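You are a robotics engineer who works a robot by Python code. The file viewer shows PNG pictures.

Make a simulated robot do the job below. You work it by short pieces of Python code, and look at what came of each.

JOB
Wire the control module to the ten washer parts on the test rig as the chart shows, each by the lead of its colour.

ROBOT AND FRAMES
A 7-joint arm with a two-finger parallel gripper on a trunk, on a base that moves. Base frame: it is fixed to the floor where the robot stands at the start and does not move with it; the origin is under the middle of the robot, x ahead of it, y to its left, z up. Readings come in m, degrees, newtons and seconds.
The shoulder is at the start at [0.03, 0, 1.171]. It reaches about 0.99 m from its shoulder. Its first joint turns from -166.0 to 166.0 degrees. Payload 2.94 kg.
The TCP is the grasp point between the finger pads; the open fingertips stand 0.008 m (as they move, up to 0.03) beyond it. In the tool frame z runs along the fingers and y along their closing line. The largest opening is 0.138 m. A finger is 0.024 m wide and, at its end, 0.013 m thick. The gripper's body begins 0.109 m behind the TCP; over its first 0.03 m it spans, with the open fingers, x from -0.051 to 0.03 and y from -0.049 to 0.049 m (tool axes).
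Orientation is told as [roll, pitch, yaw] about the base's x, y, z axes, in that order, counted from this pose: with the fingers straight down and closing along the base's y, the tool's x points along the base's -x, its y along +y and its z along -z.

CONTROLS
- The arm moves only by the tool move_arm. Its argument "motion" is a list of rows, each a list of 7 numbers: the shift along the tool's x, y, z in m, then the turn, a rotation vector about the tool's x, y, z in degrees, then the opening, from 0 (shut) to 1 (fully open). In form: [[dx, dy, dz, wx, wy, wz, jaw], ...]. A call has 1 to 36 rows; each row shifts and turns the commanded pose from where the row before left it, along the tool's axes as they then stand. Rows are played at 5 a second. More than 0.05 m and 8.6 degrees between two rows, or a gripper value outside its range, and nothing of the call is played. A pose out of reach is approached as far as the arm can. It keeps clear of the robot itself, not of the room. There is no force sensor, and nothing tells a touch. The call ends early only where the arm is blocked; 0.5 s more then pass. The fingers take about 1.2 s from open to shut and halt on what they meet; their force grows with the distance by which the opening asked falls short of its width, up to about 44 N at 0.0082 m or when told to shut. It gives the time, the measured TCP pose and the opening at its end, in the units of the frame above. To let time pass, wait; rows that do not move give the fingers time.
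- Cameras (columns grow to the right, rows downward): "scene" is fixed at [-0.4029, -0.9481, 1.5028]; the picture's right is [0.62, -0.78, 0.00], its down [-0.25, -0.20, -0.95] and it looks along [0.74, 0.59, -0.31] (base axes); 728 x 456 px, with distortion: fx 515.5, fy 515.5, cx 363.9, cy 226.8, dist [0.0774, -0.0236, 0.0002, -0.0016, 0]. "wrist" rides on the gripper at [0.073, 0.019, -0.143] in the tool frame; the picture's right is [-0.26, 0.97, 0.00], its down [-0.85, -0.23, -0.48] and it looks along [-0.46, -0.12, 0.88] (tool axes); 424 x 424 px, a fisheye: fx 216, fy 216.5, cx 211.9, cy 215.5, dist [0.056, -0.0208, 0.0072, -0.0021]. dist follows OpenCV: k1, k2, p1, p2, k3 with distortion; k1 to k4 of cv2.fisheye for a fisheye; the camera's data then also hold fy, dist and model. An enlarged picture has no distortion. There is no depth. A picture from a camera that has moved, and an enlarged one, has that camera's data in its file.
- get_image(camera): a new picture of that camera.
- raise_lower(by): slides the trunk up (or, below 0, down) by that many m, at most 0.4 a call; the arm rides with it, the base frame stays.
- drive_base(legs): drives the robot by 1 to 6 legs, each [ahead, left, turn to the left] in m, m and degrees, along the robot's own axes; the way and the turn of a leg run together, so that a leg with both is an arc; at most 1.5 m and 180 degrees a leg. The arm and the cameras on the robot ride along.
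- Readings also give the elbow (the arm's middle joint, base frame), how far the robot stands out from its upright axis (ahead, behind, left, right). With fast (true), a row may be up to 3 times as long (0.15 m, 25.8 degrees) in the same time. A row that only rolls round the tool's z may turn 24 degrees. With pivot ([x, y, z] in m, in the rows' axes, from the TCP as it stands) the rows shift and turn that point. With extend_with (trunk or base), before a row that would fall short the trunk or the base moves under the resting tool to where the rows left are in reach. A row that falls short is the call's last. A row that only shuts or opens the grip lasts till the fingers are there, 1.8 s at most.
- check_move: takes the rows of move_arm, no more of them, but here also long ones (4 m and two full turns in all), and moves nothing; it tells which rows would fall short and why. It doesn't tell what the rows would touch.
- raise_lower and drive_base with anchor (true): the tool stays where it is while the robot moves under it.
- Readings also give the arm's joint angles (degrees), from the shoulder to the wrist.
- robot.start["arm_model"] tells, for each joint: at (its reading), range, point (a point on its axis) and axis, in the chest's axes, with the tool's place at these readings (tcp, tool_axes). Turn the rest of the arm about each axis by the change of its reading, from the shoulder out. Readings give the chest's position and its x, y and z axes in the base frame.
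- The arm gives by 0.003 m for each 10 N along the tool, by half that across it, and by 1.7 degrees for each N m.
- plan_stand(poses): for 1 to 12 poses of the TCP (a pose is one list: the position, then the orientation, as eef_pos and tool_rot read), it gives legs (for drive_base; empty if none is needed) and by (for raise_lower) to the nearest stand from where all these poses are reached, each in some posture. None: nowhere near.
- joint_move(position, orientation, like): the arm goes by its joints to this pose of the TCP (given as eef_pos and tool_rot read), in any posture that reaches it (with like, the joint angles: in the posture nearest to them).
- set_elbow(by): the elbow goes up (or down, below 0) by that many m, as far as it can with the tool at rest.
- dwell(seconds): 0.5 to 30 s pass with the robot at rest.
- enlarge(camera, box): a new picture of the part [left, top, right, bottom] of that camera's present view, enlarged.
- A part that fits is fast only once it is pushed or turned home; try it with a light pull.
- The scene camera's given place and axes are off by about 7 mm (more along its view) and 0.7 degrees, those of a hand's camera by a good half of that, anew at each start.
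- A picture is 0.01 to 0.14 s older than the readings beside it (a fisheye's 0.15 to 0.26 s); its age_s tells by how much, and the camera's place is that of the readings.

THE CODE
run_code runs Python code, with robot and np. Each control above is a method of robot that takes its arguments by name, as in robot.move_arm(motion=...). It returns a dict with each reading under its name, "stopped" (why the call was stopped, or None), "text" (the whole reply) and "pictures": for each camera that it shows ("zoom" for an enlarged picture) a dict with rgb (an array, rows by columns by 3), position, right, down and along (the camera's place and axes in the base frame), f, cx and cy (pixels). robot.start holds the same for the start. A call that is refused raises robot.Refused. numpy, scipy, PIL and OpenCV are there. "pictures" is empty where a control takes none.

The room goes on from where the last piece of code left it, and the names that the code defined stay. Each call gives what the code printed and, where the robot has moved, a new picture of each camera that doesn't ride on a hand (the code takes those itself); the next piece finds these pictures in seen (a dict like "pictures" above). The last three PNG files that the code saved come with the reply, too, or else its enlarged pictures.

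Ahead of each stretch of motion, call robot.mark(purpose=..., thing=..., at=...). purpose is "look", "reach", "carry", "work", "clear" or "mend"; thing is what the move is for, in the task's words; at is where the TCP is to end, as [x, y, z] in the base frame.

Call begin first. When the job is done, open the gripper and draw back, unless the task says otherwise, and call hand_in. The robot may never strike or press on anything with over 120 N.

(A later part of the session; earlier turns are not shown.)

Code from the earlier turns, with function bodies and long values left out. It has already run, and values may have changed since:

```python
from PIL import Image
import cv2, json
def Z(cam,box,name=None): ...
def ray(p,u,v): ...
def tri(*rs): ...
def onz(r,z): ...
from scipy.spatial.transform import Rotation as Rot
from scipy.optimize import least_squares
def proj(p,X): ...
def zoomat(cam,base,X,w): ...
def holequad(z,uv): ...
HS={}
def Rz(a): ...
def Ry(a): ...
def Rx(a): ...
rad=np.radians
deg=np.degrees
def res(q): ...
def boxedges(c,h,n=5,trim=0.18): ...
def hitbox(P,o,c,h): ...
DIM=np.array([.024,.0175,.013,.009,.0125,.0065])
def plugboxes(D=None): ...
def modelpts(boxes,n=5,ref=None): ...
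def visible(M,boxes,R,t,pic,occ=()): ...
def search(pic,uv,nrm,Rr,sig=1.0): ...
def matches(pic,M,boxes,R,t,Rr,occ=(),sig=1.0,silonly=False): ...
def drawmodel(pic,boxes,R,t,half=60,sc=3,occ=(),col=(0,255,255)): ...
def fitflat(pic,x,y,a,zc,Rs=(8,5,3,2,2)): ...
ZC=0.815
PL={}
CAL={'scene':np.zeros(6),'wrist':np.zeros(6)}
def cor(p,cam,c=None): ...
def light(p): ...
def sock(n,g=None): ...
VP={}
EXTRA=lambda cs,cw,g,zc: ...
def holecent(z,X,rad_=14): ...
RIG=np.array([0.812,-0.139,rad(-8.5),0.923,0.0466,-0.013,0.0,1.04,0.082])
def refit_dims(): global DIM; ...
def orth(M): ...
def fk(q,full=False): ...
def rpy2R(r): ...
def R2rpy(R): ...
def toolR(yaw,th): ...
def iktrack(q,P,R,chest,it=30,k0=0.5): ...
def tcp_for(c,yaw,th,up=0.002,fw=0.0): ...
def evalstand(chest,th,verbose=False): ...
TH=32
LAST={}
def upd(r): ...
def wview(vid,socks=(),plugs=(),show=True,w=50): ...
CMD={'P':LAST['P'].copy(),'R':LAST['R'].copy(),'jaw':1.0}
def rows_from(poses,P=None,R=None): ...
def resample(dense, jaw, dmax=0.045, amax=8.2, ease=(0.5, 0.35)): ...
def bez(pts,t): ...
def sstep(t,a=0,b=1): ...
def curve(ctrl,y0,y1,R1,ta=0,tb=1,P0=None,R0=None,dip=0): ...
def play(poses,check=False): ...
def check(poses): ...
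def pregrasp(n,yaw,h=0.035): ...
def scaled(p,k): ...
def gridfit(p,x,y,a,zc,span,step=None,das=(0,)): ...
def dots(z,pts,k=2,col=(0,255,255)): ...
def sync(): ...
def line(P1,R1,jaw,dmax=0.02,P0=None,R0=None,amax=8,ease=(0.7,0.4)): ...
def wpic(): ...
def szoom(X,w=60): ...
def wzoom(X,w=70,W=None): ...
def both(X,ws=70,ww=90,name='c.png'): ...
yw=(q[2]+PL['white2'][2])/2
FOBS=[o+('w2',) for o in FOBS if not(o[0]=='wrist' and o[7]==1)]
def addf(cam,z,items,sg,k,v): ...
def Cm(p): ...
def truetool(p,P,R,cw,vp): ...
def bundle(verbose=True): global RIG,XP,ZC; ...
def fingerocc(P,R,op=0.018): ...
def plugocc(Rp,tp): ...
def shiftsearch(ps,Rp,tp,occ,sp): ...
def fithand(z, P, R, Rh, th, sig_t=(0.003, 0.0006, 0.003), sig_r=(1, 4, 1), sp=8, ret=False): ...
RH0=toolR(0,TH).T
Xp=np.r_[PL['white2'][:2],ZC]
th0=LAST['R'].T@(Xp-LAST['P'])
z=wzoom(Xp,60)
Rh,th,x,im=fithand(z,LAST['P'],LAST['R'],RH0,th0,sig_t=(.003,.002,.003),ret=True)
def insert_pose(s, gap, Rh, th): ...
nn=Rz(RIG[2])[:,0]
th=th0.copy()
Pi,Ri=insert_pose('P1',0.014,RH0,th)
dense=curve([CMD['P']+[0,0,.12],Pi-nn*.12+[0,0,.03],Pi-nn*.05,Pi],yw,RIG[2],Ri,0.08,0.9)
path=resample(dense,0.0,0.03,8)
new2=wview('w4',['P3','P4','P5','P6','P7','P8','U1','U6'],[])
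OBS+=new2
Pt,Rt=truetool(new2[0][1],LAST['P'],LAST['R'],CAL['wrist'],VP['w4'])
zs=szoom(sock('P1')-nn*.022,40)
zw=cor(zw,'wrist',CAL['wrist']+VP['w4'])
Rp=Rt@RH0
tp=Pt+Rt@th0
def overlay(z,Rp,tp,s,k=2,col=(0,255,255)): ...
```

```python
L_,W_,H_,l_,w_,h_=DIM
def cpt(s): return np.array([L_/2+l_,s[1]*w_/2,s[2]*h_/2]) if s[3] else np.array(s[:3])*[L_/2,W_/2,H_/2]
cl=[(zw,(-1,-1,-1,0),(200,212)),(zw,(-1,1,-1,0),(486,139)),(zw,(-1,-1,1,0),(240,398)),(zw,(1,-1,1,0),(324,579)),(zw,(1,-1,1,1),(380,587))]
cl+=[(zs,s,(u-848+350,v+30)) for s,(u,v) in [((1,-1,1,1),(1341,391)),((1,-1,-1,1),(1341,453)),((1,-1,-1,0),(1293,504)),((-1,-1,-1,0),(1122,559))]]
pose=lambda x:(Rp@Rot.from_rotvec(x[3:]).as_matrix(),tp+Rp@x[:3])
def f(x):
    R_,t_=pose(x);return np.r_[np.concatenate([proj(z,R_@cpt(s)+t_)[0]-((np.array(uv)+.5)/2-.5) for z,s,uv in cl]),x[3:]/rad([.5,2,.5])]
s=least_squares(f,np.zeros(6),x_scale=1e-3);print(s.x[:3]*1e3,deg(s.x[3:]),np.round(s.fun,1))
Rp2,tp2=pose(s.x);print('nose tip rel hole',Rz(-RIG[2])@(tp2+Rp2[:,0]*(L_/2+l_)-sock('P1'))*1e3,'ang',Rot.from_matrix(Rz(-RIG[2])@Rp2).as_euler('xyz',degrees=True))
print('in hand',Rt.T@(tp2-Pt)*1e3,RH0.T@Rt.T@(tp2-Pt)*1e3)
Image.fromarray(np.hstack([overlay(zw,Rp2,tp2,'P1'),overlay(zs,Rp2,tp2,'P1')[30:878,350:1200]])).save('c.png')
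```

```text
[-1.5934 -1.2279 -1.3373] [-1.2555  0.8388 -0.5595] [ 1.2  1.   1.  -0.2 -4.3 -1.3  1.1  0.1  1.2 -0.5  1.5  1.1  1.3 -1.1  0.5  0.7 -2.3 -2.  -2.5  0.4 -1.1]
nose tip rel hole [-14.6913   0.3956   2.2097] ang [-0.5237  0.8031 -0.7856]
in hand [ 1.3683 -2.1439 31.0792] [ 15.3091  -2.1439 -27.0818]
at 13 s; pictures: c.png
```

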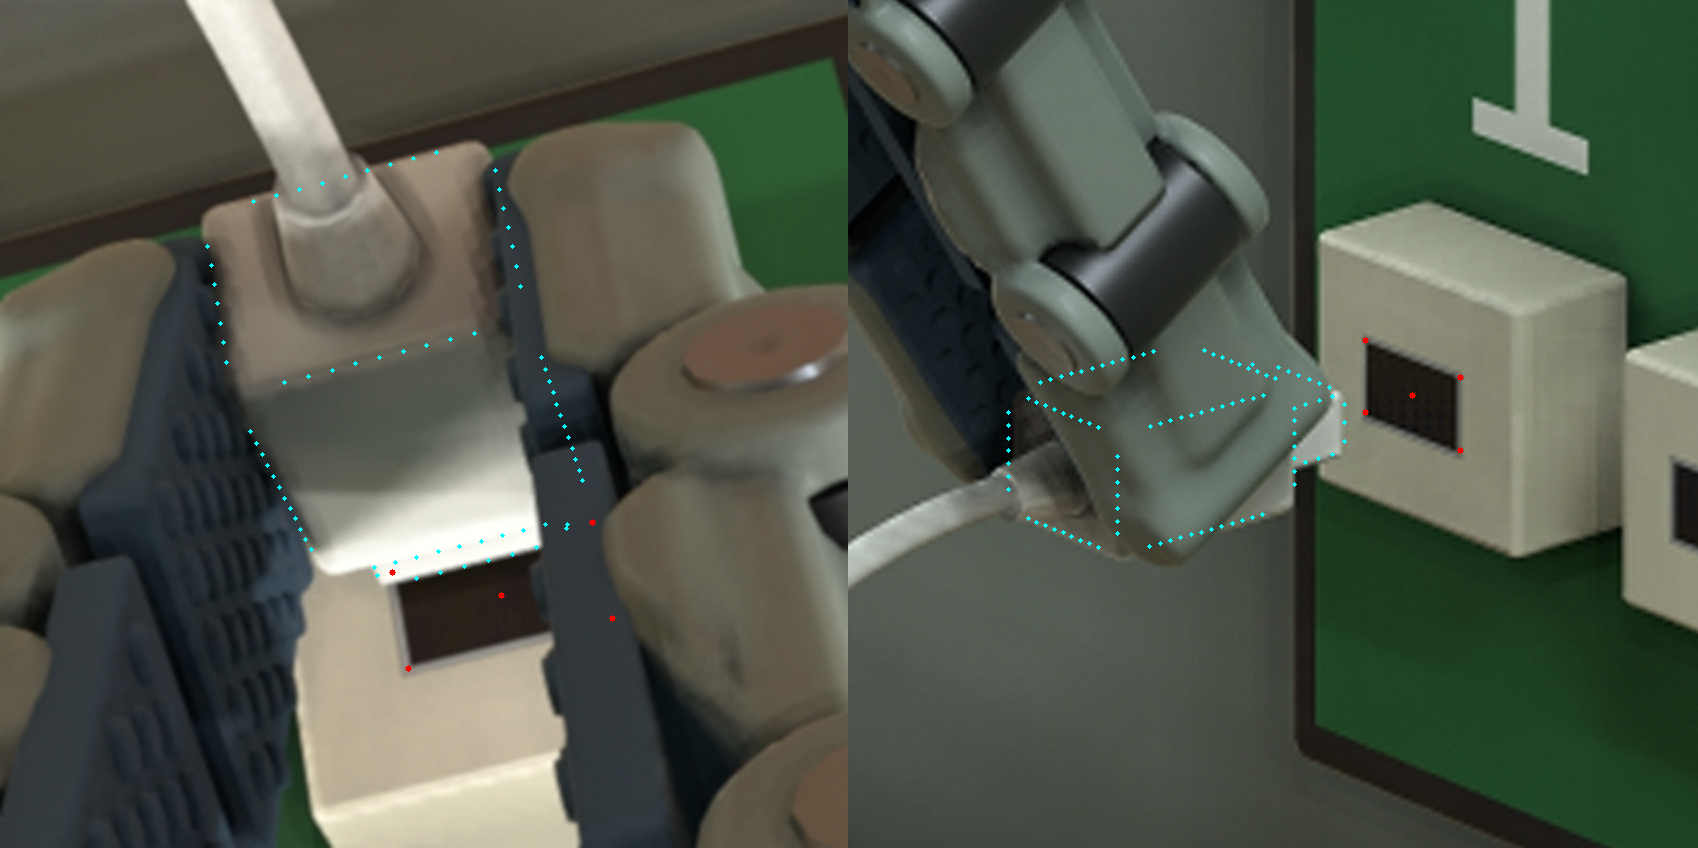

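```python
RH=Rt.T@Rp2;THd=Rt.T@(tp2-Pt)
def nudge(dn,dt,dz,rot=(0,0,0),about=None):
    # returns the commanded pose after a shift in rig axes and a small turn about the nose tip
    Rr=Rz(RIG[2]);D=Rr@Rot.from_rotvec(rad(np.array(rot,float))).as_matrix()@Rr.T
    c=CMD['P']+CMD['R']@(THd+RH[:,0]*(L_/2+l_));return c+D@(CMD['P']-c)+Rr@[dn,dt,dz],D@CMD['R']
robot.mark(purpose="work",thing="white lead's plug into port 1",at=(LAST['P']+nn*0.0235).tolist())
Pn,Rn=nudge(0.0117,-0.0004,-0.0022,(0,0,0.7))
play(line(Pn,Rn,0.0,0.007))
def pnp(socks,show=False):
    new=wview('x',socks,[]);p=new[0][1]
    def f(v):
        c=cor(p,'wrist',CAL['wrist']+v);out=[]
        for _,z,n,uv,sg,_ in new:
            q=dict(z);q.update({k:c[k] for k in('position','right','down','along')});out.append((proj(q,sock(n))[0]-uv)/sg)
        return np.r_[np.concatenate(out),v/np.r_[[.001]*3,[rad(.15)]*3]]
    s=least_squares(f,np.zeros(6),x_scale=1e-3,loss='soft_l1');print('pnp',np.round(s.x[:3]*1e3,1),np.round(deg(s.x[3:]),2),np.round(s.fun[:-6],1))
    return s.x,truetool(p,LAST['P'],LAST['R'],CAL['wrist'],s.x),new
v,(Pt,Rt),new=pnp(['P3','P4','P5','P6','P7','U6'])
Rp=Rt@RH;tp=Pt+Rt@THd;print('nose',Rz(-RIG[2])@(tp+Rp[:,0]*(L_/2+l_)-sock('P1'))*1e3,Rot.from_matrix(Rz(-RIG[2])@Rp).as_euler('xyz',degrees=True))
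zs=szoom(sock('P1')-nn*.012,40);zw=cor(wzoom(sock('P1')-nn*.012,50),'wrist',CAL['wrist']+v)
Image.fromarray(np.hstack([overlay(zw,Rp,tp,'P1'),overlay(zs,Rp,tp,'P1')[30:878,350:1200]])).save('c.png')
```

```text
t 13.7 pos [0.8112, 0.083, 0.9316] rot [0.4, -31.7, -9.3] open 0.0179 q [-12.7, 41.6, 3.4, 87.6, -35.1, 25.3, 52.5] chest [0.1005, -0.0391, 1.1116]  
  rows 2 err mm [ 1.4 -1.   2.6] deg [ 0.4  0.2 -0.5]
pnp [ 0.1 -0.8 -1.2] [ 0.03 -0.14  0.01] [ 0.5 -0.  -0.3 -0.3  0.2  0.2 -0.5 -0.1  0.1  0.1]
nose [-4.0962 -2.4429 -0.0721] [-0.9768  1.1902 -0.4836]
at 14 s; pictures: scene, b.png, a.png, c.png
```

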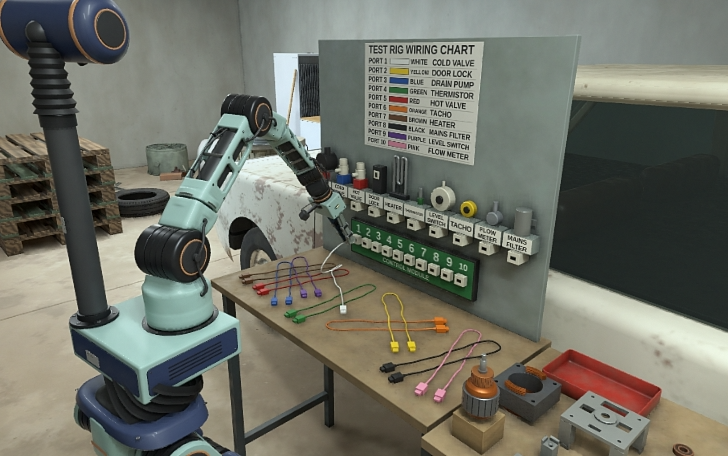

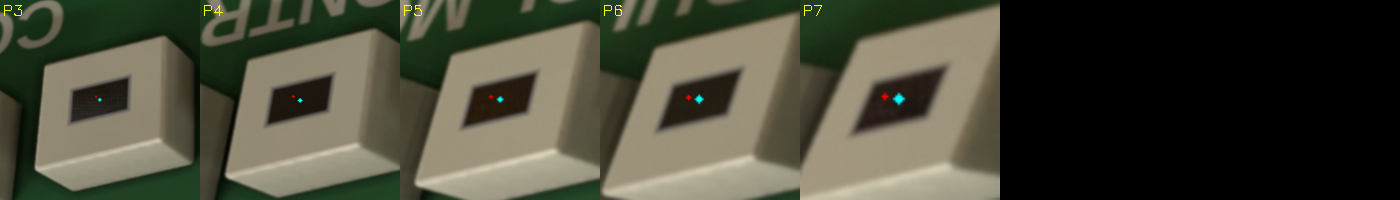

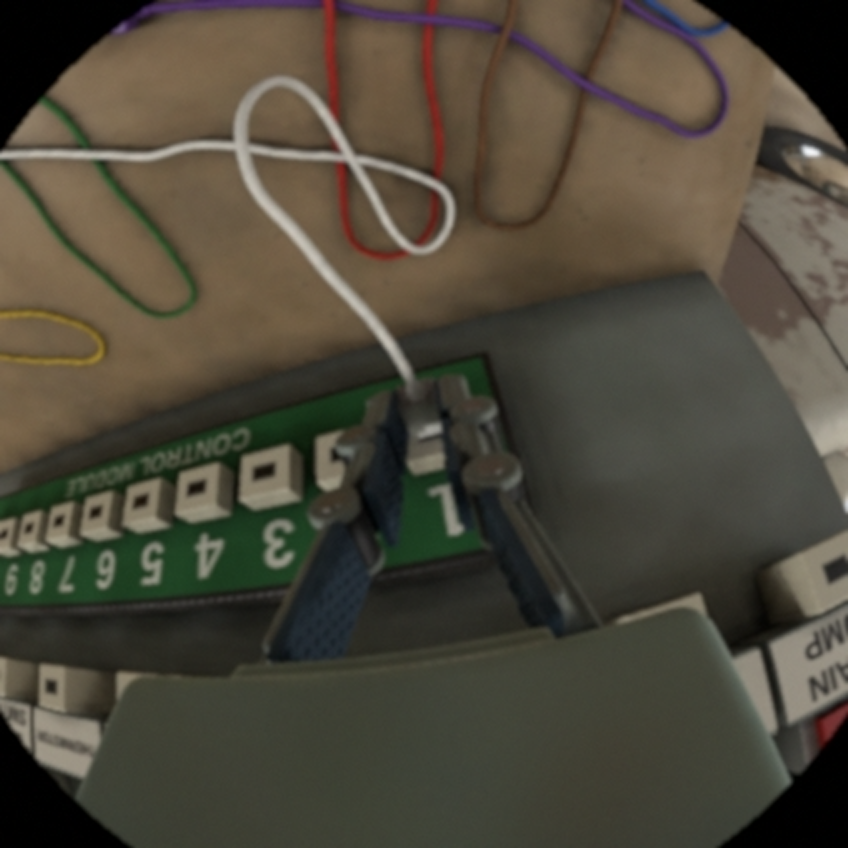

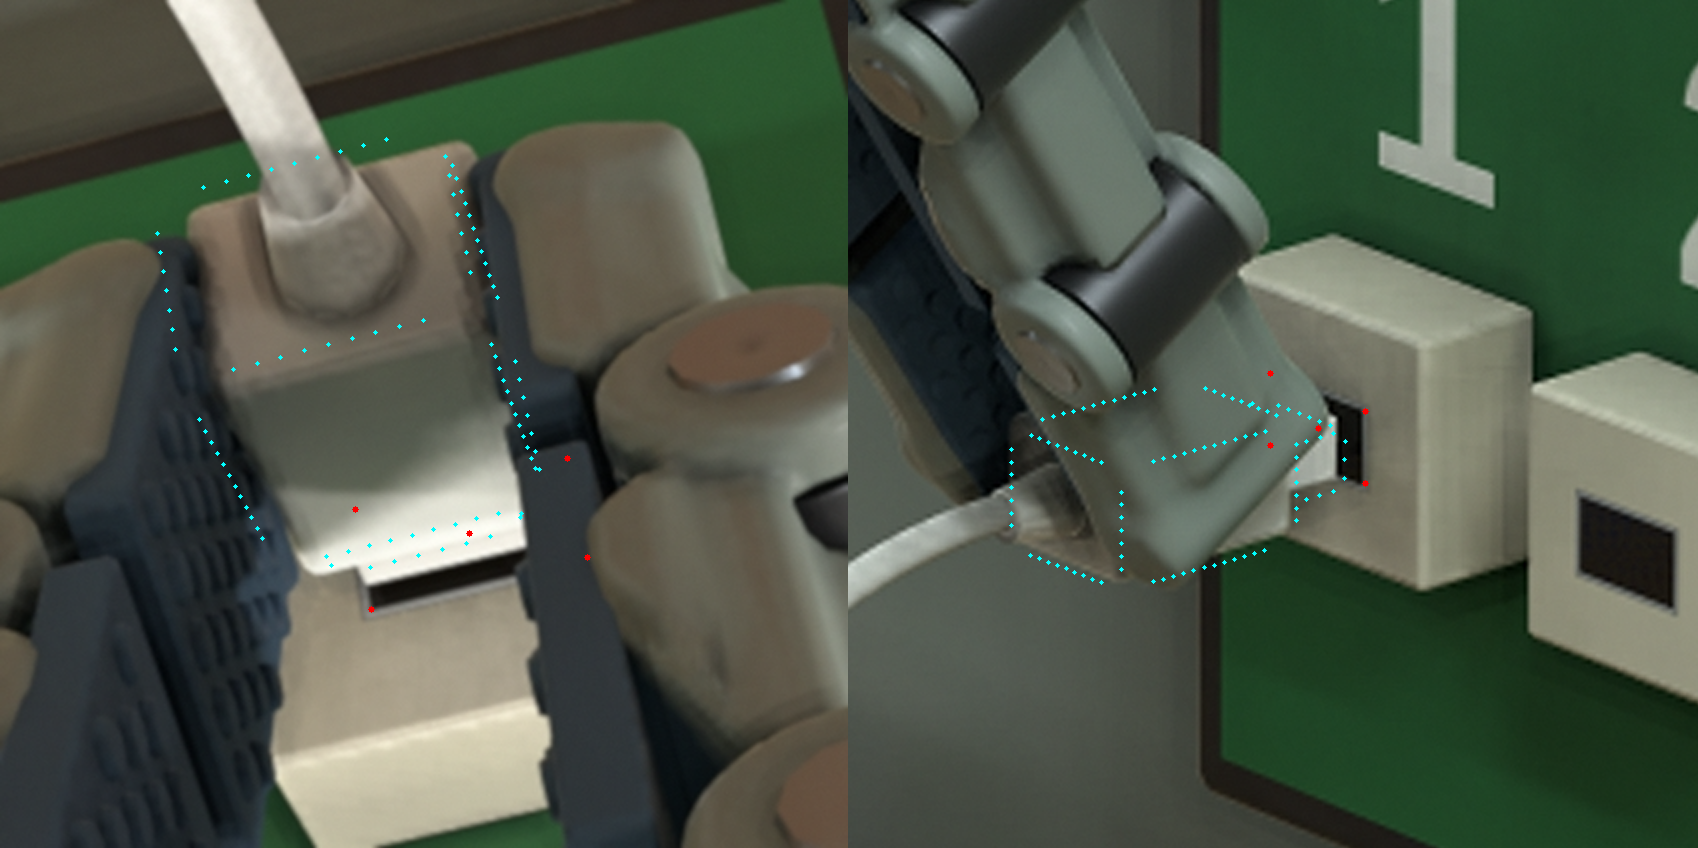

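```python
vp_={o[5]:o[1] for o in OBS};vp_['x']=new[0][1]
RD={'w0':([0.3485,-0.0924,1.3646],[0.3,1.8,-0.1]),'w1':([0.45,-0.1317,1.3045],[0.3,1.8,-0.1]),'w2':([0.6431,-0.0898,0.8823],[-0.1,-32.2,-121.6]),'w3':([0.6345,-0.0988,0.8353],[0.0,-32.0,-122.1]),'w4':([0.8001,0.0873,0.9342],[0.8,-32.1,-9.9]),'x':(LAST['P'],LAST['tool_rot'])}
Ms=[]
for k,(P,r) in RD.items():
    R=rpy2R(r);p=vp_[k];Ms.append((R.T@(p['position']-np.array(P)),R.T@Cm(p)));print(k,Ms[-1][0]*1e3,deg(Rot.from_matrix(Ms[0][1].T@Ms[-1][1]).as_rotvec()))
print(Ms[0][1])
for i in range(3):
    r=robot.get_image(camera='wrist');print(r['pictures']['wrist']['position'],r['pictures']['wrist']['age_s'],r['text'])
```

```text
w0 [  72.5488   18.4282 -142.5971] [-0.  0. -0.]
w1 [  72.7065   19.1374 -144.3893] [0.0521 0.0526 0.0877]
w2 [  71.2445   19.7468 -144.6406] [-0.1539  0.0089  0.0013]
w3 [  71.7462   20.7945 -142.5859] [-0.3118 -0.0913 -0.004 ]
w4 [  73.0604   17.9914 -144.5168] [-0.1641 -0.1075 -0.0453]
x [  71.7382   19.4296 -144.1965] [-0.1861 -0.0046  0.0186]
[[-0.2613 -0.8502 -0.4572]
 [ 0.9653 -0.2305 -0.123 ]
 [-0.0009 -0.4735  0.8808]]
[0.6791 0.1233 1.0167] 0.192 taken
[0.6791 0.1233 1.0167] 0.192 taken
[0.6791 0.1233 1.0167] 0.192 taken
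at 14 s; pictures: none, as the robot has not moved
```

```python
MT=np.mean([m[0] for m in Ms],0);MR=orth(np.mean([m[1] for m in Ms],0))
def toolof(p):
    p0=p.get('_nom',p);R=orth(Cm(p0))@MR.T;return np.array(p0['position'])-R@MT,R
def tt(p,v): return truetool(p,*toolof(p),CAL['wrist'],v)
FOBS=[(o[0],o[1],*toolof(vp_[o[10]]),*o[4:]) for o in FOBS]
OBS+=[o[:5]+('w5',) for o in new]
zw4=[c for c in cl if c[0].get('f')<3000][0][0];zs4=cl[-1][0]
bundle()
zw4=cor(zw4,'wrist',CAL['wrist']+VP['w4']);zs4=cor(zs4,'scene');cl=[(zw4 if z['f']<3000 else zs4,s,uv) for z,s,uv in cl]
Pt4,Rt4=tt(zw4,VP['w4']);Rp=Rt4@RH0;tp=Pt4+Rt4@THd
s=least_squares(f,np.zeros(6),x_scale=1e-3);Rp2,tp2=pose(s.x);RH=Rt4.T@Rp2;THd=Rt4.T@(tp2-Pt4);print(np.round(s.fun,1),THd*1e3,RH0.T@THd*1e3)
def noserel(Pt,Rt,s):
    Rp=Rt@RH;tp=Pt+Rt@THd;e=Rz(-RIG[2])@(tp+Rp[:,0]*(L_/2+l_)-sock(s));an=Rot.from_matrix(Rz(-RIG[2])@Rp).as_euler('xyz',degrees=True)
    print('nose rel',s,np.round(e*1e3,2),'ang',np.round(an,1));return e,an,Rp,tp
noserel(Pt4,Rt4,'P1')
zw=cor(zw,'wrist',CAL['wrist']+VP['w5']);zs=cor(zs,'scene');Pt,Rt=tt(zw,VP['w5']);e,an,Rp,tp=noserel(Pt,Rt,'P1')
Image.fromarray(np.hstack([overlay(zw,Rp,tp,'P1'),overlay(zs,Rp,tp,'P1')[30:878,350:1200]])).save('c.png')
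```

```text
scene [1.3997 0.9824 5.9569] [-0.4965  0.0695 -0.4408] wrist [ 0.8402 -6.3808 -5.4281] [ 0.2684  0.0261 -0.0677]
rig [ 0.8147 -0.1356 -0.1621  0.9043  0.0479 -0.0102 -0.      1.0241  0.0839] -9.289075645244578 zc 0.8061009308428372 XP [ 0.031  -0.0014  0.012 ]
sd [2.9 1.6 2.9 0.6 2.  1.  0.4 0.8 1.1 1.6 1.7 1.7 0.7 0.8 2.1 1.5 0.1 0.2 0.1 1.4 0.2 1.5 1.5 1.5 0.2]
rms 0.4799453215755033 []
[[0.7, -0.1], [0.7, 1.1], [-0.6, 0.6], [-0.1, 2.2], [-0.1, 1.1], [-0.5, 1.5], [-1.0, 0.9], [1.0, 0.5], [2.2, 0.6], [1.6, -0.3], [0.9, -0.5], [-0.8, 0.5], [-1.3, -0.5], [-0.1, -0.5], [1.4, -0.7], [-2.2, 0.4], [-1.9, -0.5], [5.0, -1.0]]
w0 [-0.2  0.3 -0.3] [0.11 0.08 0.05]
w1 [-1.1  0.3  0.5] [-0.03  0.    0.01]
w2 [-0.7 -0.   0.4] [ 0.02 -0.22  0.01]
w3 [-0.8  0.4 -1.3] [-0.25  0.04 -0.14]
w4 [-0.5 -0.8  0.1] [ 0.08 -0.02  0.06]
w5 [-0.8 -0.8 -1.3] [ 0.01 -0.07  0.01]
[ 1.2  1.1  0.9 -0.2 -4.2 -1.4  1.1  0.1  1.1 -0.6  1.5  1.1  1.3 -1.1  0.5  0.6 -2.3 -2.  -2.4  0.4 -1.1] [-0.1788  0.4597 31.5455] [ 16.8682   0.4597 -26.6574]
nose rel P1 [-14.65   0.44   2.2 ] ang [-0.6  0.8 -0.8]
nose rel P1 [-2.96 -0.45  0.67] ang [-0.9  1.1 -0.4]
at 14 s; pictures: c.png
```

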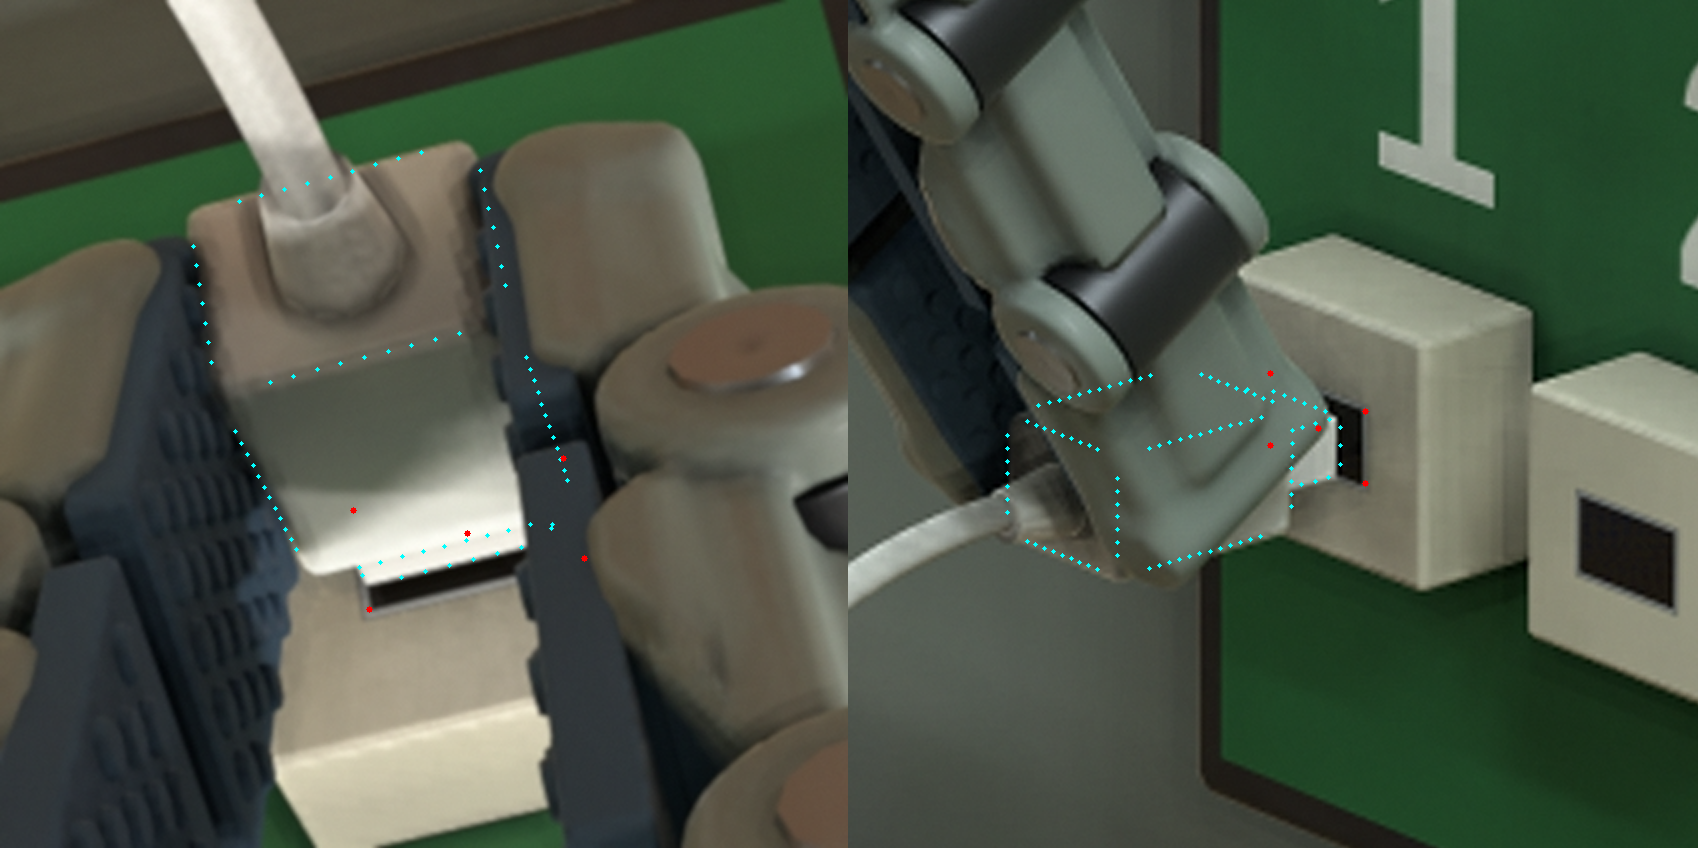

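```python
Pn,Rn=nudge(0.002,0.0004,-0.0006,(0.5,-0.5,0.3))
path=[(Pn,Rn,0.0)]+line(Pn+nn*0.0125,Rn,0.0,0.004,P0=Pn,R0=Rn,ease=(1,.6))
play(path)
def status(s,socks,w=40):
    v,_,new=pnp(socks);X=sock(s)-nn*.012
    zw=cor(wzoom(X,50),'wrist',CAL['wrist']+v);zs=szoom(X,w);Pt,Rt=tt(zw,v);e,an,Rp,tp=noserel(Pt,Rt,s)
    Image.fromarray(np.hstack([overlay(zw,Rp,tp,s),overlay(zs,Rp,tp,s)[30:878,350:1200]])).resize((1274,636)).save('c.png');return e,an
status('P1',['P3','P4','P5','P6','P7'])
```

```text
t 15.1 pos [0.8214, 0.0819, 0.9307] rot [0.8, -32.2, -8.9] open 0.0179 q [-11.7, 42.9, 4.1, 85.6, -34.8, 25.2, 51.0] chest [0.1002, -0.0403, 1.1106]  
  rows 5 err mm [-2.4  0.2  2.6] deg [ 0.2  0.3 -0.2]
pnp [ 0.  -0.5 -2.3] [ 0.01 -0.2   0.02] [ 0.5 -0.2 -0.2 -0.1 -0.1  0.2 -0.2 -0. ]
nose rel P1 [ 6.21 -0.67 -0.37] ang [-0.7  0.8 -0.1]
at 15 s; pictures: scene, b.png, a.png, c.png
```

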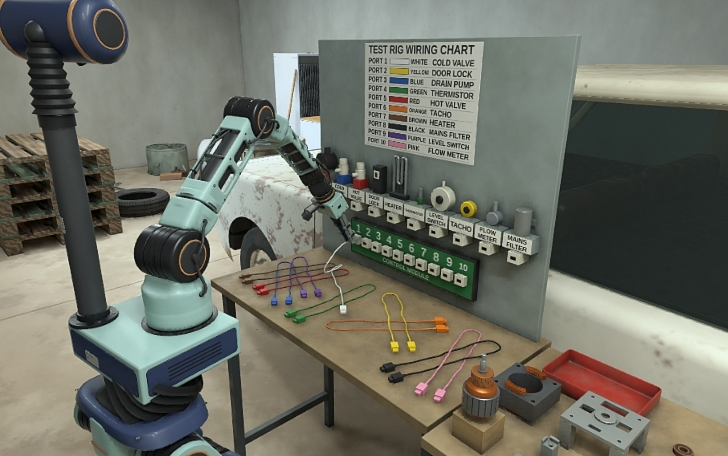

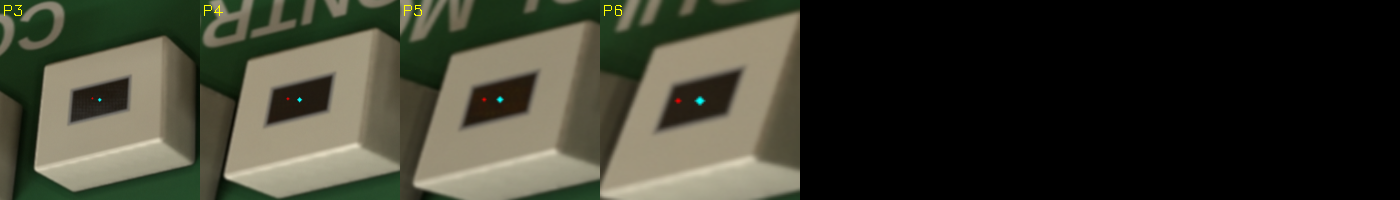

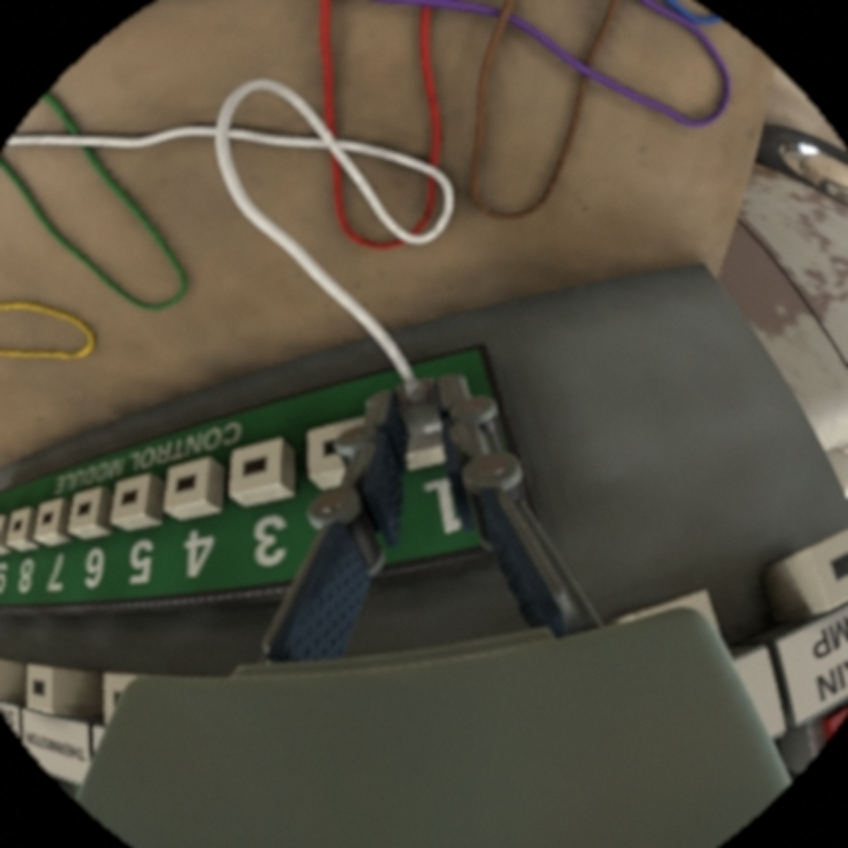

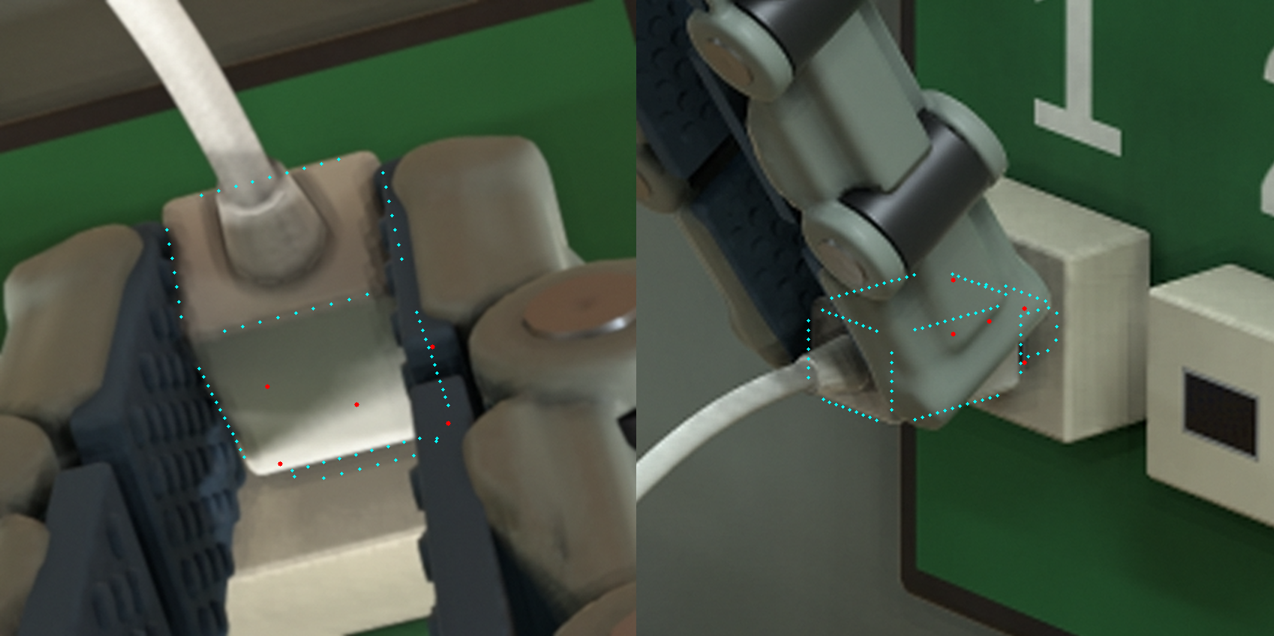

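```python
Pn,Rn=nudge(0.003,0.0003,0.0)
play(line(Pn,Rn,0.0,0.002))
status('P1',['P3','P4','P5','P6','P7'])
import os
for n_ in('a.png','b.png'): os.remove(n_)
```

```text
t 15.8 pos [0.8229, 0.0815, 0.9308] rot [0.6, -31.8, -8.8] open 0.0179 q [-11.3, 43.4, 4.6, 84.7, -34.4, 26.0, 50.3] chest [0.0997, -0.0402, 1.1105]  
  rows 2 err mm [-3.9  0.   2.7] deg [ 0.1  0.7 -0.2]
pnp [-1.7 -0.1 -0.9] [ 0.01 -0.19  0.09] [ 0.2  0.1 -0.4 -0.   0.2  0.2 -0.1 -0.4]
nose rel P1 [ 9.67 -0.63 -0.57] ang [-0.8  1.  -0.2]
at 16 s; pictures: scene, c.png
```

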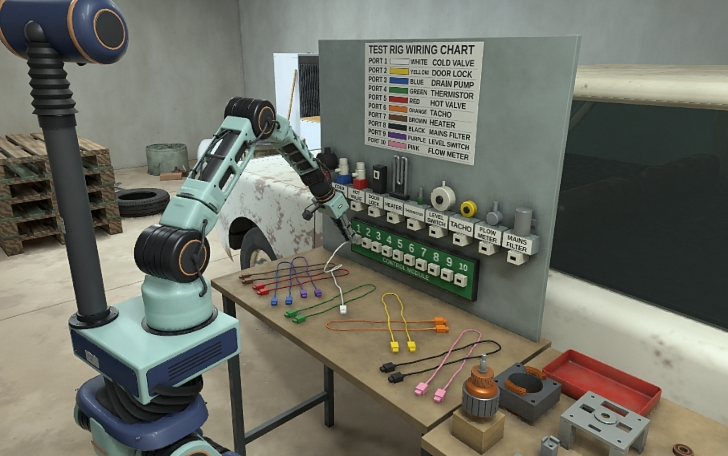

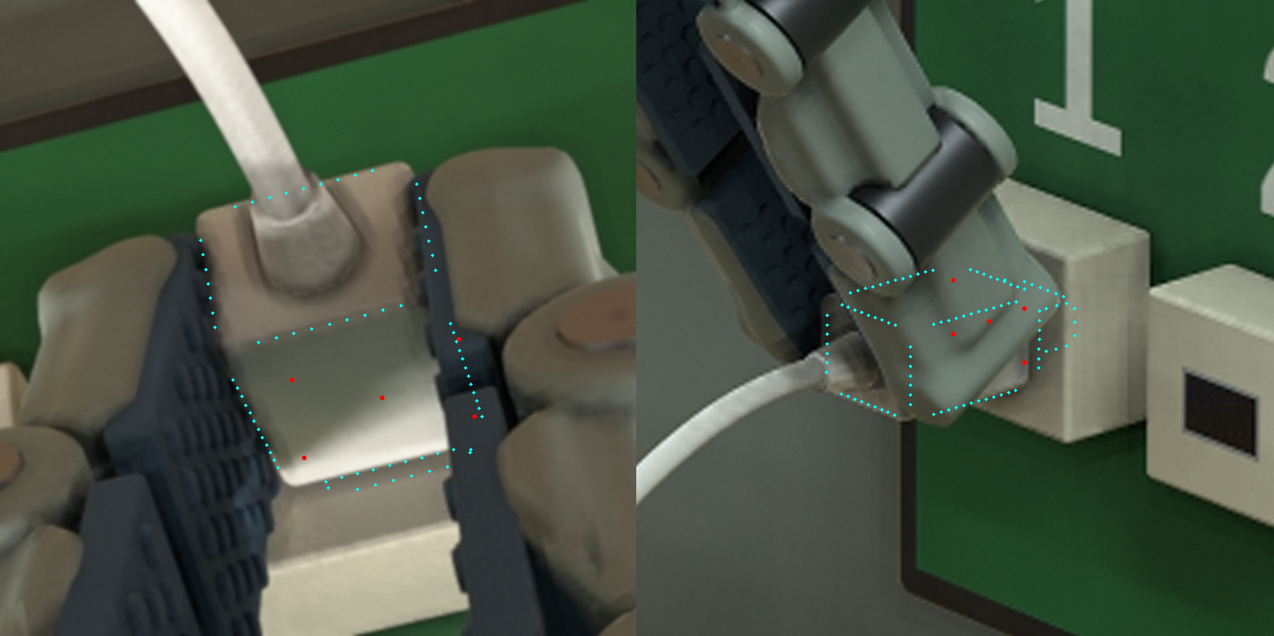

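```python
Xs=sock('P1')-nn*.012
def shift(z0,z1,X,h=28):
    u,v=np.round(proj(z0,X)[0]).astype(int);g0=z0['rgb'].astype(np.float32).mean(2);g1=z1['rgb'].astype(np.float32).mean(2)
    T=g0[v-h:v+h,u-h:u+h];m=45;S=cv2.matchTemplate(g1[v-h-m:v+h+m,u-h-m:u+h+m],T,cv2.TM_CCOEFF_NORMED);j,i=np.unravel_index(S.argmax(),S.shape)
    sub=lambda a,b,c:0.5*(a-c)/(a-2*b+c)
    d=np.array([i-m+sub(*S[j,i-1:i+2]),j-m+sub(*S[j-1:j+2,i])]);J=np.c_[proj(z0,X+nn*.001)[0]-proj(z0,X)[0],proj(z0,X+[0,0,.001])[0]-proj(z0,X)[0]]
    return np.round(np.linalg.solve(J,d),2),round(float(S.max()),2)
tl=Rz(RIG[2])[:,1];Xr=sock('P1')-nn*.026+[0,0,-.002];Xf=sock('P1')-nn*.014-tl*.022+[0,0,.012]
s0=szoom(Xs,40)
Pn,Rn=nudge(0.002,0,0);play([(Pn,Rn,0.0)]);s1=szoom(Xs,40);print('plug',shift(s0,s1,Xr,20),'finger',shift(s0,s1,Xf))
Image.fromarray(np.hstack([s0['rgb'][100:380,200:560],s1['rgb'][100:380,200:560]])).resize((1440,560)).save('c.png')
```

```text
t 16.0 pos [0.823, 0.0815, 0.9308] rot [0.6, -31.8, -8.9] open 0.0179 q [-11.3, 43.4, 4.6, 84.6, -34.4, 26.1, 50.4] chest [0.1, -0.0399, 1.1107]  
  rows 1 err mm [-5.8  0.3  2.7] deg [ 0.1  0.7 -0.3]
plug (array([0.05, 0.07]), 0.99) finger (array([0.  , 0.05]), 1.0)
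at 16 s; pictures: scene, c.png
```

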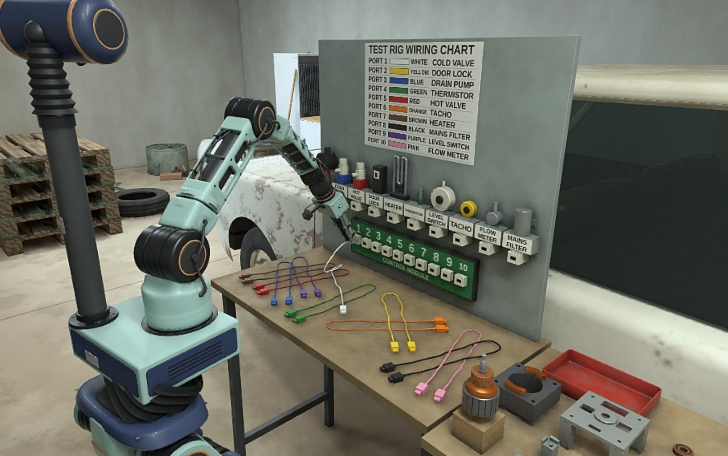

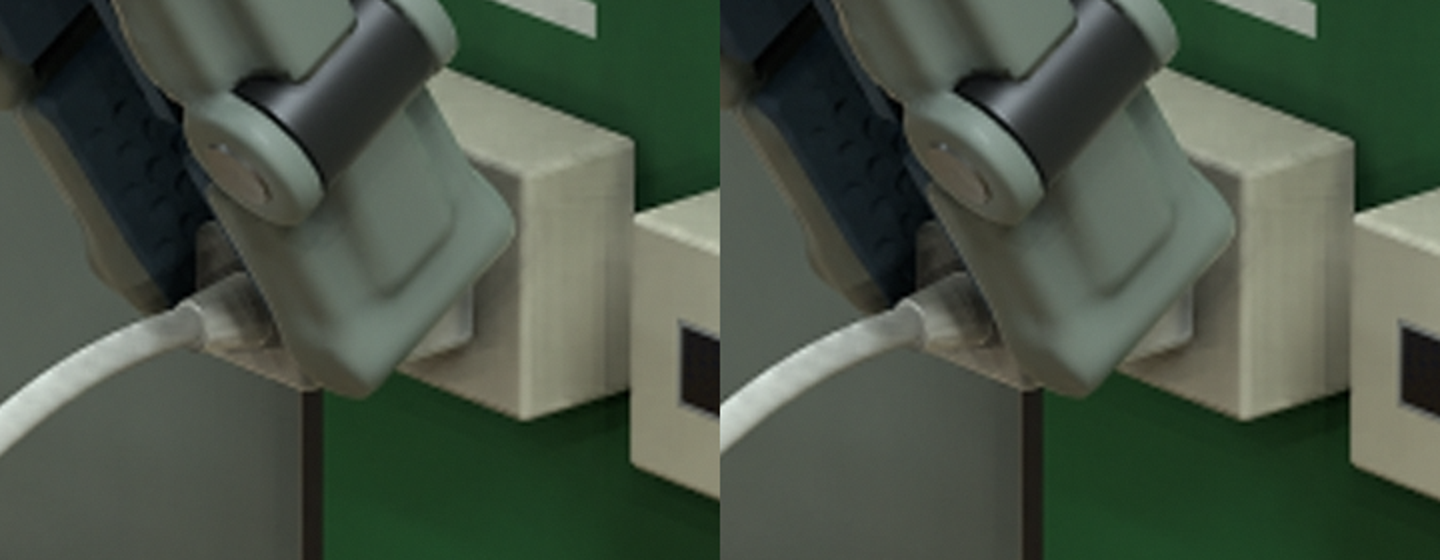

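```python
Pn,Rn=nudge(-0.0105,0,0);play(line(Pn,Rn,0.0,0.006));s2=szoom(Xs,40);print('plug',shift(s1,s2,Xr,20),'finger',shift(s1,s2,Xf))
Image.fromarray(np.hstack([s1['rgb'][100:380,200:560],s2['rgb'][100:380,200:560]])).resize((1440,560)).save('c.png')
def locate(n,span=0.008,das=(-8,-4,0,4,8)):
    X=np.r_[PL[n][:2],ZC];z=szoom(X,90);q,sc=gridfit(z,*PL[n],ZC,span,das=das);print(n,'moved mm',np.round((q[:2]-PL[n][:2])*1e3,1),'deg',round(deg(q[2]-PL[n][2]),1),'score',round(sc,2))
    return q,sc,drawmodel(z,plugboxes(),Rz(q[2]),np.r_[q[:2],ZC],100,2)
q,sc,im=locate('white1');Image.fromarray(im).save('b.png')
```

```text
t 16.7 pos [0.8225, 0.0815, 0.9303] rot [0.8, -32.7, -9.1] open 0.0179 q [-12.4, 42.6, 3.1, 86.4, -35.2, 24.1, 51.9] chest [0.1016, -0.0409, 1.1108]  
  rows 2 err mm [ 4.  -1.3  2.2] deg [ 0.2 -0.2 -0.4]
plug (array([-0.01, -0.46]), 0.99) finger (array([ 0.  , -0.31]), 0.99)
white1 moved mm [4.4 4.5] deg 3.4 score 0.66
at 17 s; pictures: scene, c.png, b.png
```

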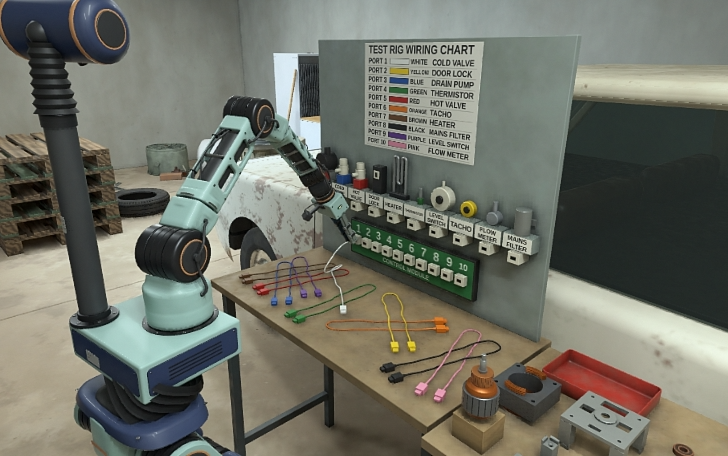

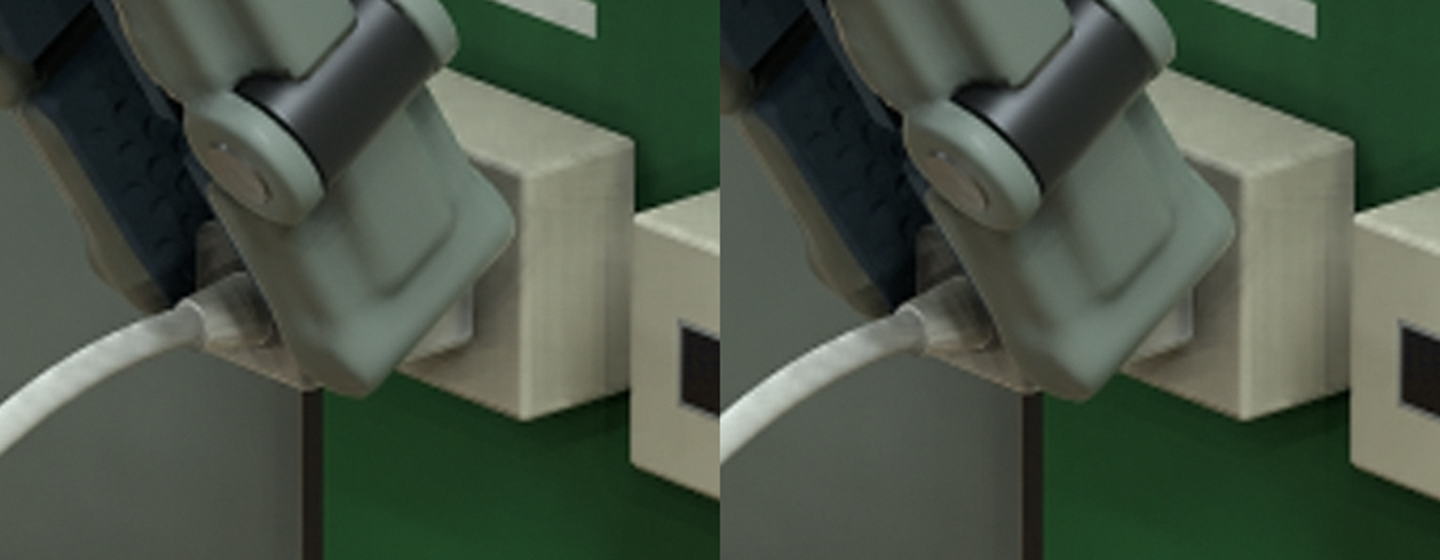

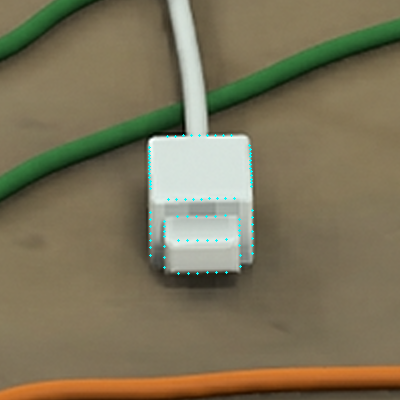

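```python
PL['white1']=q
OBS[:]=OBS  # keep
# socket model from the scene pictures
def rectpts(w,h,nw,nh,x=0):
    P=[];T=[]
    for s_ in(-1,1):
        for t in np.linspace(-.7,.7,nw):P.append([x,t*w/2,s_*h/2]);T.append([0,1,0])
        for t in np.linspace(-.65,.65,nh):P.append([x,s_*w/2,t*h/2]);T.append([0,0,1])
    return np.array(P),np.array(T,float)
def ematch(pic,X,T,Rr):
    if len(X)==0: return X,np.zeros((0,2)),np.zeros((0,2)),np.zeros(0),np.zeros(0,bool)
    uv=proj(pic,X);tg=proj(pic,X+T*1e-4)-uv;tg/=np.linalg.norm(tg,axis=1)[:,None]+1e-12;nr=np.c_[-tg[:,1],tg[:,0]]
    H,W=pic['rgb'].shape[:2];ok=(uv[:,0]>4)&(uv[:,0]<W-5)&(uv[:,1]>4)&(uv[:,1]<H-5)
    if not ok.any(): return X[ok],np.zeros((0,2)),np.zeros((0,2)),np.zeros(0),ok
    s,g=search(pic,uv[ok],nr[ok],Rr);return X[ok],uv[ok]+nr[ok]*s[:,None],nr[ok],np.clip(g/10,0,1),ok
SD=np.array([.032,.027,.015,.008]);Rr_=Rz(RIG[2])
for it in range(3):
    data=[]
    for n,(z,c) in HS.items():
        zc_=cor(z,'scene')
        for k in(0,1):
            P,T=rectpts(*SD[2*k:2*k+2],5,4);X,tg,nr,w,ok=ematch(zc_,sock(n)+P@Rr_.T,T@Rr_.T,2);data.append((zc_,n,k,tg,nr,w))
    def g_(x):
        return np.concatenate([((proj(z,sock(n)+(rectpts(*x[2*k:2*k+2],5,4)[0]+(0 if k else 1)*np.array([0,x[4],x[5]]))@Rr_.T)-tg)*nr).sum(1)*w for z,n,k,tg,nr,w in data])
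    s=least_squares(g_,np.r_[SD,0,0],loss='soft_l1',f_scale=.5,x_scale=1e-3);SD=s.x[:4];print(s.x*1e3)
DONE={'P1':'white'}
def occl(X,o,occ):
    v=np.ones(len(X),bool)
    for Ro,to,h in occ: v&=~hitbox((X-to)@Ro,Ro.T@(o-to),np.zeros(3),h)
    return v
def handocc(P,R,yc=0.0004):
    o=[]
    for s_ in(-1,1):
        o.append((R,P+R@[0,yc+s_*(.0088+.0068),.012],np.array([.0125,.0068,.0205])))
        o.append((R,P+R@[0,yc+s_*.0215,-.022],np.array([.0145,.0125,.024])))
        o.append((R,P+R@[0,yc+s_*.026,-.075],np.array([.0135,.013,.035])))
    o.append((R,P+R@[-.0105,0,-.15],np.array([.042,.05,.042])));return o
def pbocc(Rp,tp,m=0.001): return [(Rp,tp+Rp@c,h+m) for c,h in plugboxes()]
def pxmm(z,X): return z['f']/((X-z['position'])@z['along'])*1e-3
def recam(z,c): q=dict(z);q.update({k:c[k] for k in('position','right','down','along')});return q
def joint(s,zws,zs,Rh,th,sig_t=(.0015,.0004,.001),sig_r=(.7,2,.7),search_mm=2.5,usescene=True):
    Rr_=Rz(RIG[2]);B=plugboxes();M=modelpts(B);z0=zws[0];P0,R0=toolof(z0);row=s[0];i0=int(s[1:])
    names=[row+str(i) for i in range(max(1,i0-3),min(10,i0+3)+1)]
    SX=[];ST=[];SW=[]
    for n in names:
        for k in((0,) if n in DONE else (0,1)):
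            P,T=rectpts(*SD[2*k:2*k+2],9 if n==s else 5,6 if n==s else 4);SX.append(sock(n)+P@Rr_.T);ST.append(T@Rr_.T);SW.append(np.full(len(P),(1 if k else .5)*(1.5 if n==s else 1)))
    SX=np.vstack(SX);ST=np.vstack(ST);SW=np.concatenate(SW)
    docc=[]
    for n in DONE: tp_=sock(n)-Rr_[:,0]*.0125;docc+=pbocc(Rr_,tp_)+plugocc(Rr_,tp_)
    def st(x):
        c=cor(z0,'wrist',CAL['wrist']+x[:6]);P,R=truetool(z0,P0,R0,CAL['wrist'],x[:6]);Rh2=Rh@Rot.from_rotvec(x[9:]).as_matrix();th2=th+Rh@x[6:9]
        return c,P,R,R@Rh2,P+R@th2
    x=np.zeros(12);c,P,R,Rp,tp=st(x);sc0=pxmm(recam(z0,c),tp)
    ps=scaled(recam(z0,c),min(1,4/sc0));x[6:9]=Rp.T@(shiftsearch(ps,Rp,tp,handocc(P,R)+plugocc(Rp,tp),int(search_mm*4))-tp)
    for lev,(res_,Rr) in enumerate([(1.5,4),(2.5,3),(4,3),(4,2),(4,2)]):
        c,P,R,Rp,tp=st(x);ho=handocc(P,R);D=[]
        vs=occl(SX,c['position'],[(a,b,h+.0007) for a,b,h in ho]+pbocc(Rp,tp)+plugocc(Rp,tp)+docc);left=vs.copy()
        for z in zws:
            zz=recam(z,c);o,d=ray(zz,212,212);Xc=o+d*((sock(s)-o)@Rr_[:,0])/(d@Rr_[:,0]);zz=scaled(zz,min(1,res_/pxmm(zz,Xc)))
            ii=np.nonzero(left)[0];X,tg,nr,w,ok=ematch(zz,SX[ii],ST[ii],Rr);left[ii[ok]]=False
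            if len(X):D.append(('s',light(zz),X,tg,nr,w*SW[ii[ok]]))
        ps=scaled(recam(z0,c),min(1,4/sc0));idx,tg,nr,w=matches(ps,M,B,Rp,tp,3 if lev<2 else 2,ho+plugocc(Rp,tp));D.append(('p',light(ps),M[0][idx],tg,nr,w*1.3))
        if usescene and lev>=2:
            ps=scaled(zs,min(1,4/pxmm(zs,tp)));idx,tg,nr,w=matches(ps,M,B,Rp,tp,4 if lev==2 else 3,[(a,b,h+.0003) for a,b,h in ho]+plugocc(Rp,tp)+docc);D.append(('q',light(ps),M[0][idx],tg,nr,w*1.3))
        def f(x):
            c,P,R,Rp,tp=st(x);out=[]
            for k,z,X,tg,nr,w in D:
                if len(X)==0: continue
                out.append(((proj(z if k=='q' else recam(z,c),X if k=='s' else X@Rp.T+tp)-tg)*nr).sum(1)*w/1.0)
            r=np.concatenate(out);r=np.sign(r)*np.sqrt(np.log1p(r*r))
            return np.r_[r,x[:6]/np.r_[[.001]*3,[rad(.15)]*3],x[6:9]/sig_t,x[9:]/rad(sig_r)]
        sol=least_squares(f,x,x_scale=[1e-3]*3+[3e-3]*3+[1e-3]*3+[.02]*3,max_nfev=12);x=sol.x
    c,P,R,Rp,tp=st(x);e=Rr_.T@(tp+Rp[:,0]*(L_/2+l_)-sock(s));an=Rot.from_matrix(Rr_.T@Rp).as_euler('xyz',degrees=True)
    ims=[]
    for z,kind in((recam(z0,c),'p'),(zs,'q')):
        k=1.4;im=cv2.resize(z['rgb'],None,fx=k,fy=k,interpolation=cv2.INTER_CUBIC);im=(255*(im/255.)**.75).astype(np.uint8)
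        def dd(X,col):
            for u in proj(z,X): cv2.circle(im,tuple(np.round((u+.5)*k-.5).astype(int)),1,col,-1)
        M8=modelpts(B,8);v,_=visible(M8,B,Rp,tp,z,ho+plugocc(Rp,tp));
        if v.any():dd(M8[0][v]@Rp.T+tp,(0,255,255))
        dd(SX[occl(SX,z['position'],ho+pbocc(Rp,tp,0))],(255,0,0));ims.append(im)
    im=np.hstack([ims[0],ims[1][20:20+ims[0].shape[0],200:850]])
    print(s,'nose mm',np.round(e*1e3,2),'ang',np.round(an,1),'| v',np.round(x[:3]*1e3,1),np.round(deg(x[3:6]),2),'| hand',np.round(x[6:9]*1e3,1),np.round(deg(x[9:]),1),'n',[(d[0],len(d[2])) for d in D])
    return dict(e=e,an=an,Rh=R.T@Rp,th=R.T@(tp-P),P=P,R=R,im=im,v=x[:6])
for d in([0,0,0],[.001,0,.001],[-.001,0,-.001],[.0015,0,-.001]):
    J=joint('P1',[zw4],zs4,RH0,THd+RH0@np.array(d))
Image.fromarray(J['im']).save('c.png')
```

```text
[31.5964 26.5281 14.4243  8.3947 -0.5446 -0.0089]
[31.083  26.4985 14.3909  8.4154 -0.2884  0.0082]
[30.8223 26.5184 14.3979  8.4071 -0.1658  0.004 ]
P1 nose mm [-14.79   0.95   2.51] ang [ 0.5  0.1 -0.8] | v [-0.2 -0.8  0. ] [ 0.07 -0.02  0.01] | hand [-0.2  0.2 -0. ] [-0.1  0.1 -0.6] n [('s', 4), ('p', 28), ('q', 2)]
P1 nose mm [-14.87   0.91   2.62] ang [ 0.4  0.3 -0.9] | v [-0.2 -0.6  0.3] [ 0.09 -0.02  0.  ] | hand [-1.5  0.2 -0.8] [-0.2  0.3 -0.7] n [('s', 4), ('p', 28), ('q', 2)]
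P1 nose mm [-14.58   0.92   2.4 ] ang [ 0.5 -0.1 -0.8] | v [-0.2 -0.8  0. ] [ 0.07 -0.02  0.01] | hand [1.  0.2 0.8] [-0.1 -0.  -0.5] n [('s', 4), ('p', 28), ('q', 2)]
P1 nose mm [-13.8    0.75   1.93] ang [ 0.5 -0.6 -0.4] | v [-0.2 -0.9 -0.1] [ 0.05 -0.01  0.  ] | hand [-0.6 -0.2  0.2] [-0.1 -0.5 -0.1] n [('s', 4), ('p', 18), ('q', 2)]
at 17 s; pictures: c.png
```

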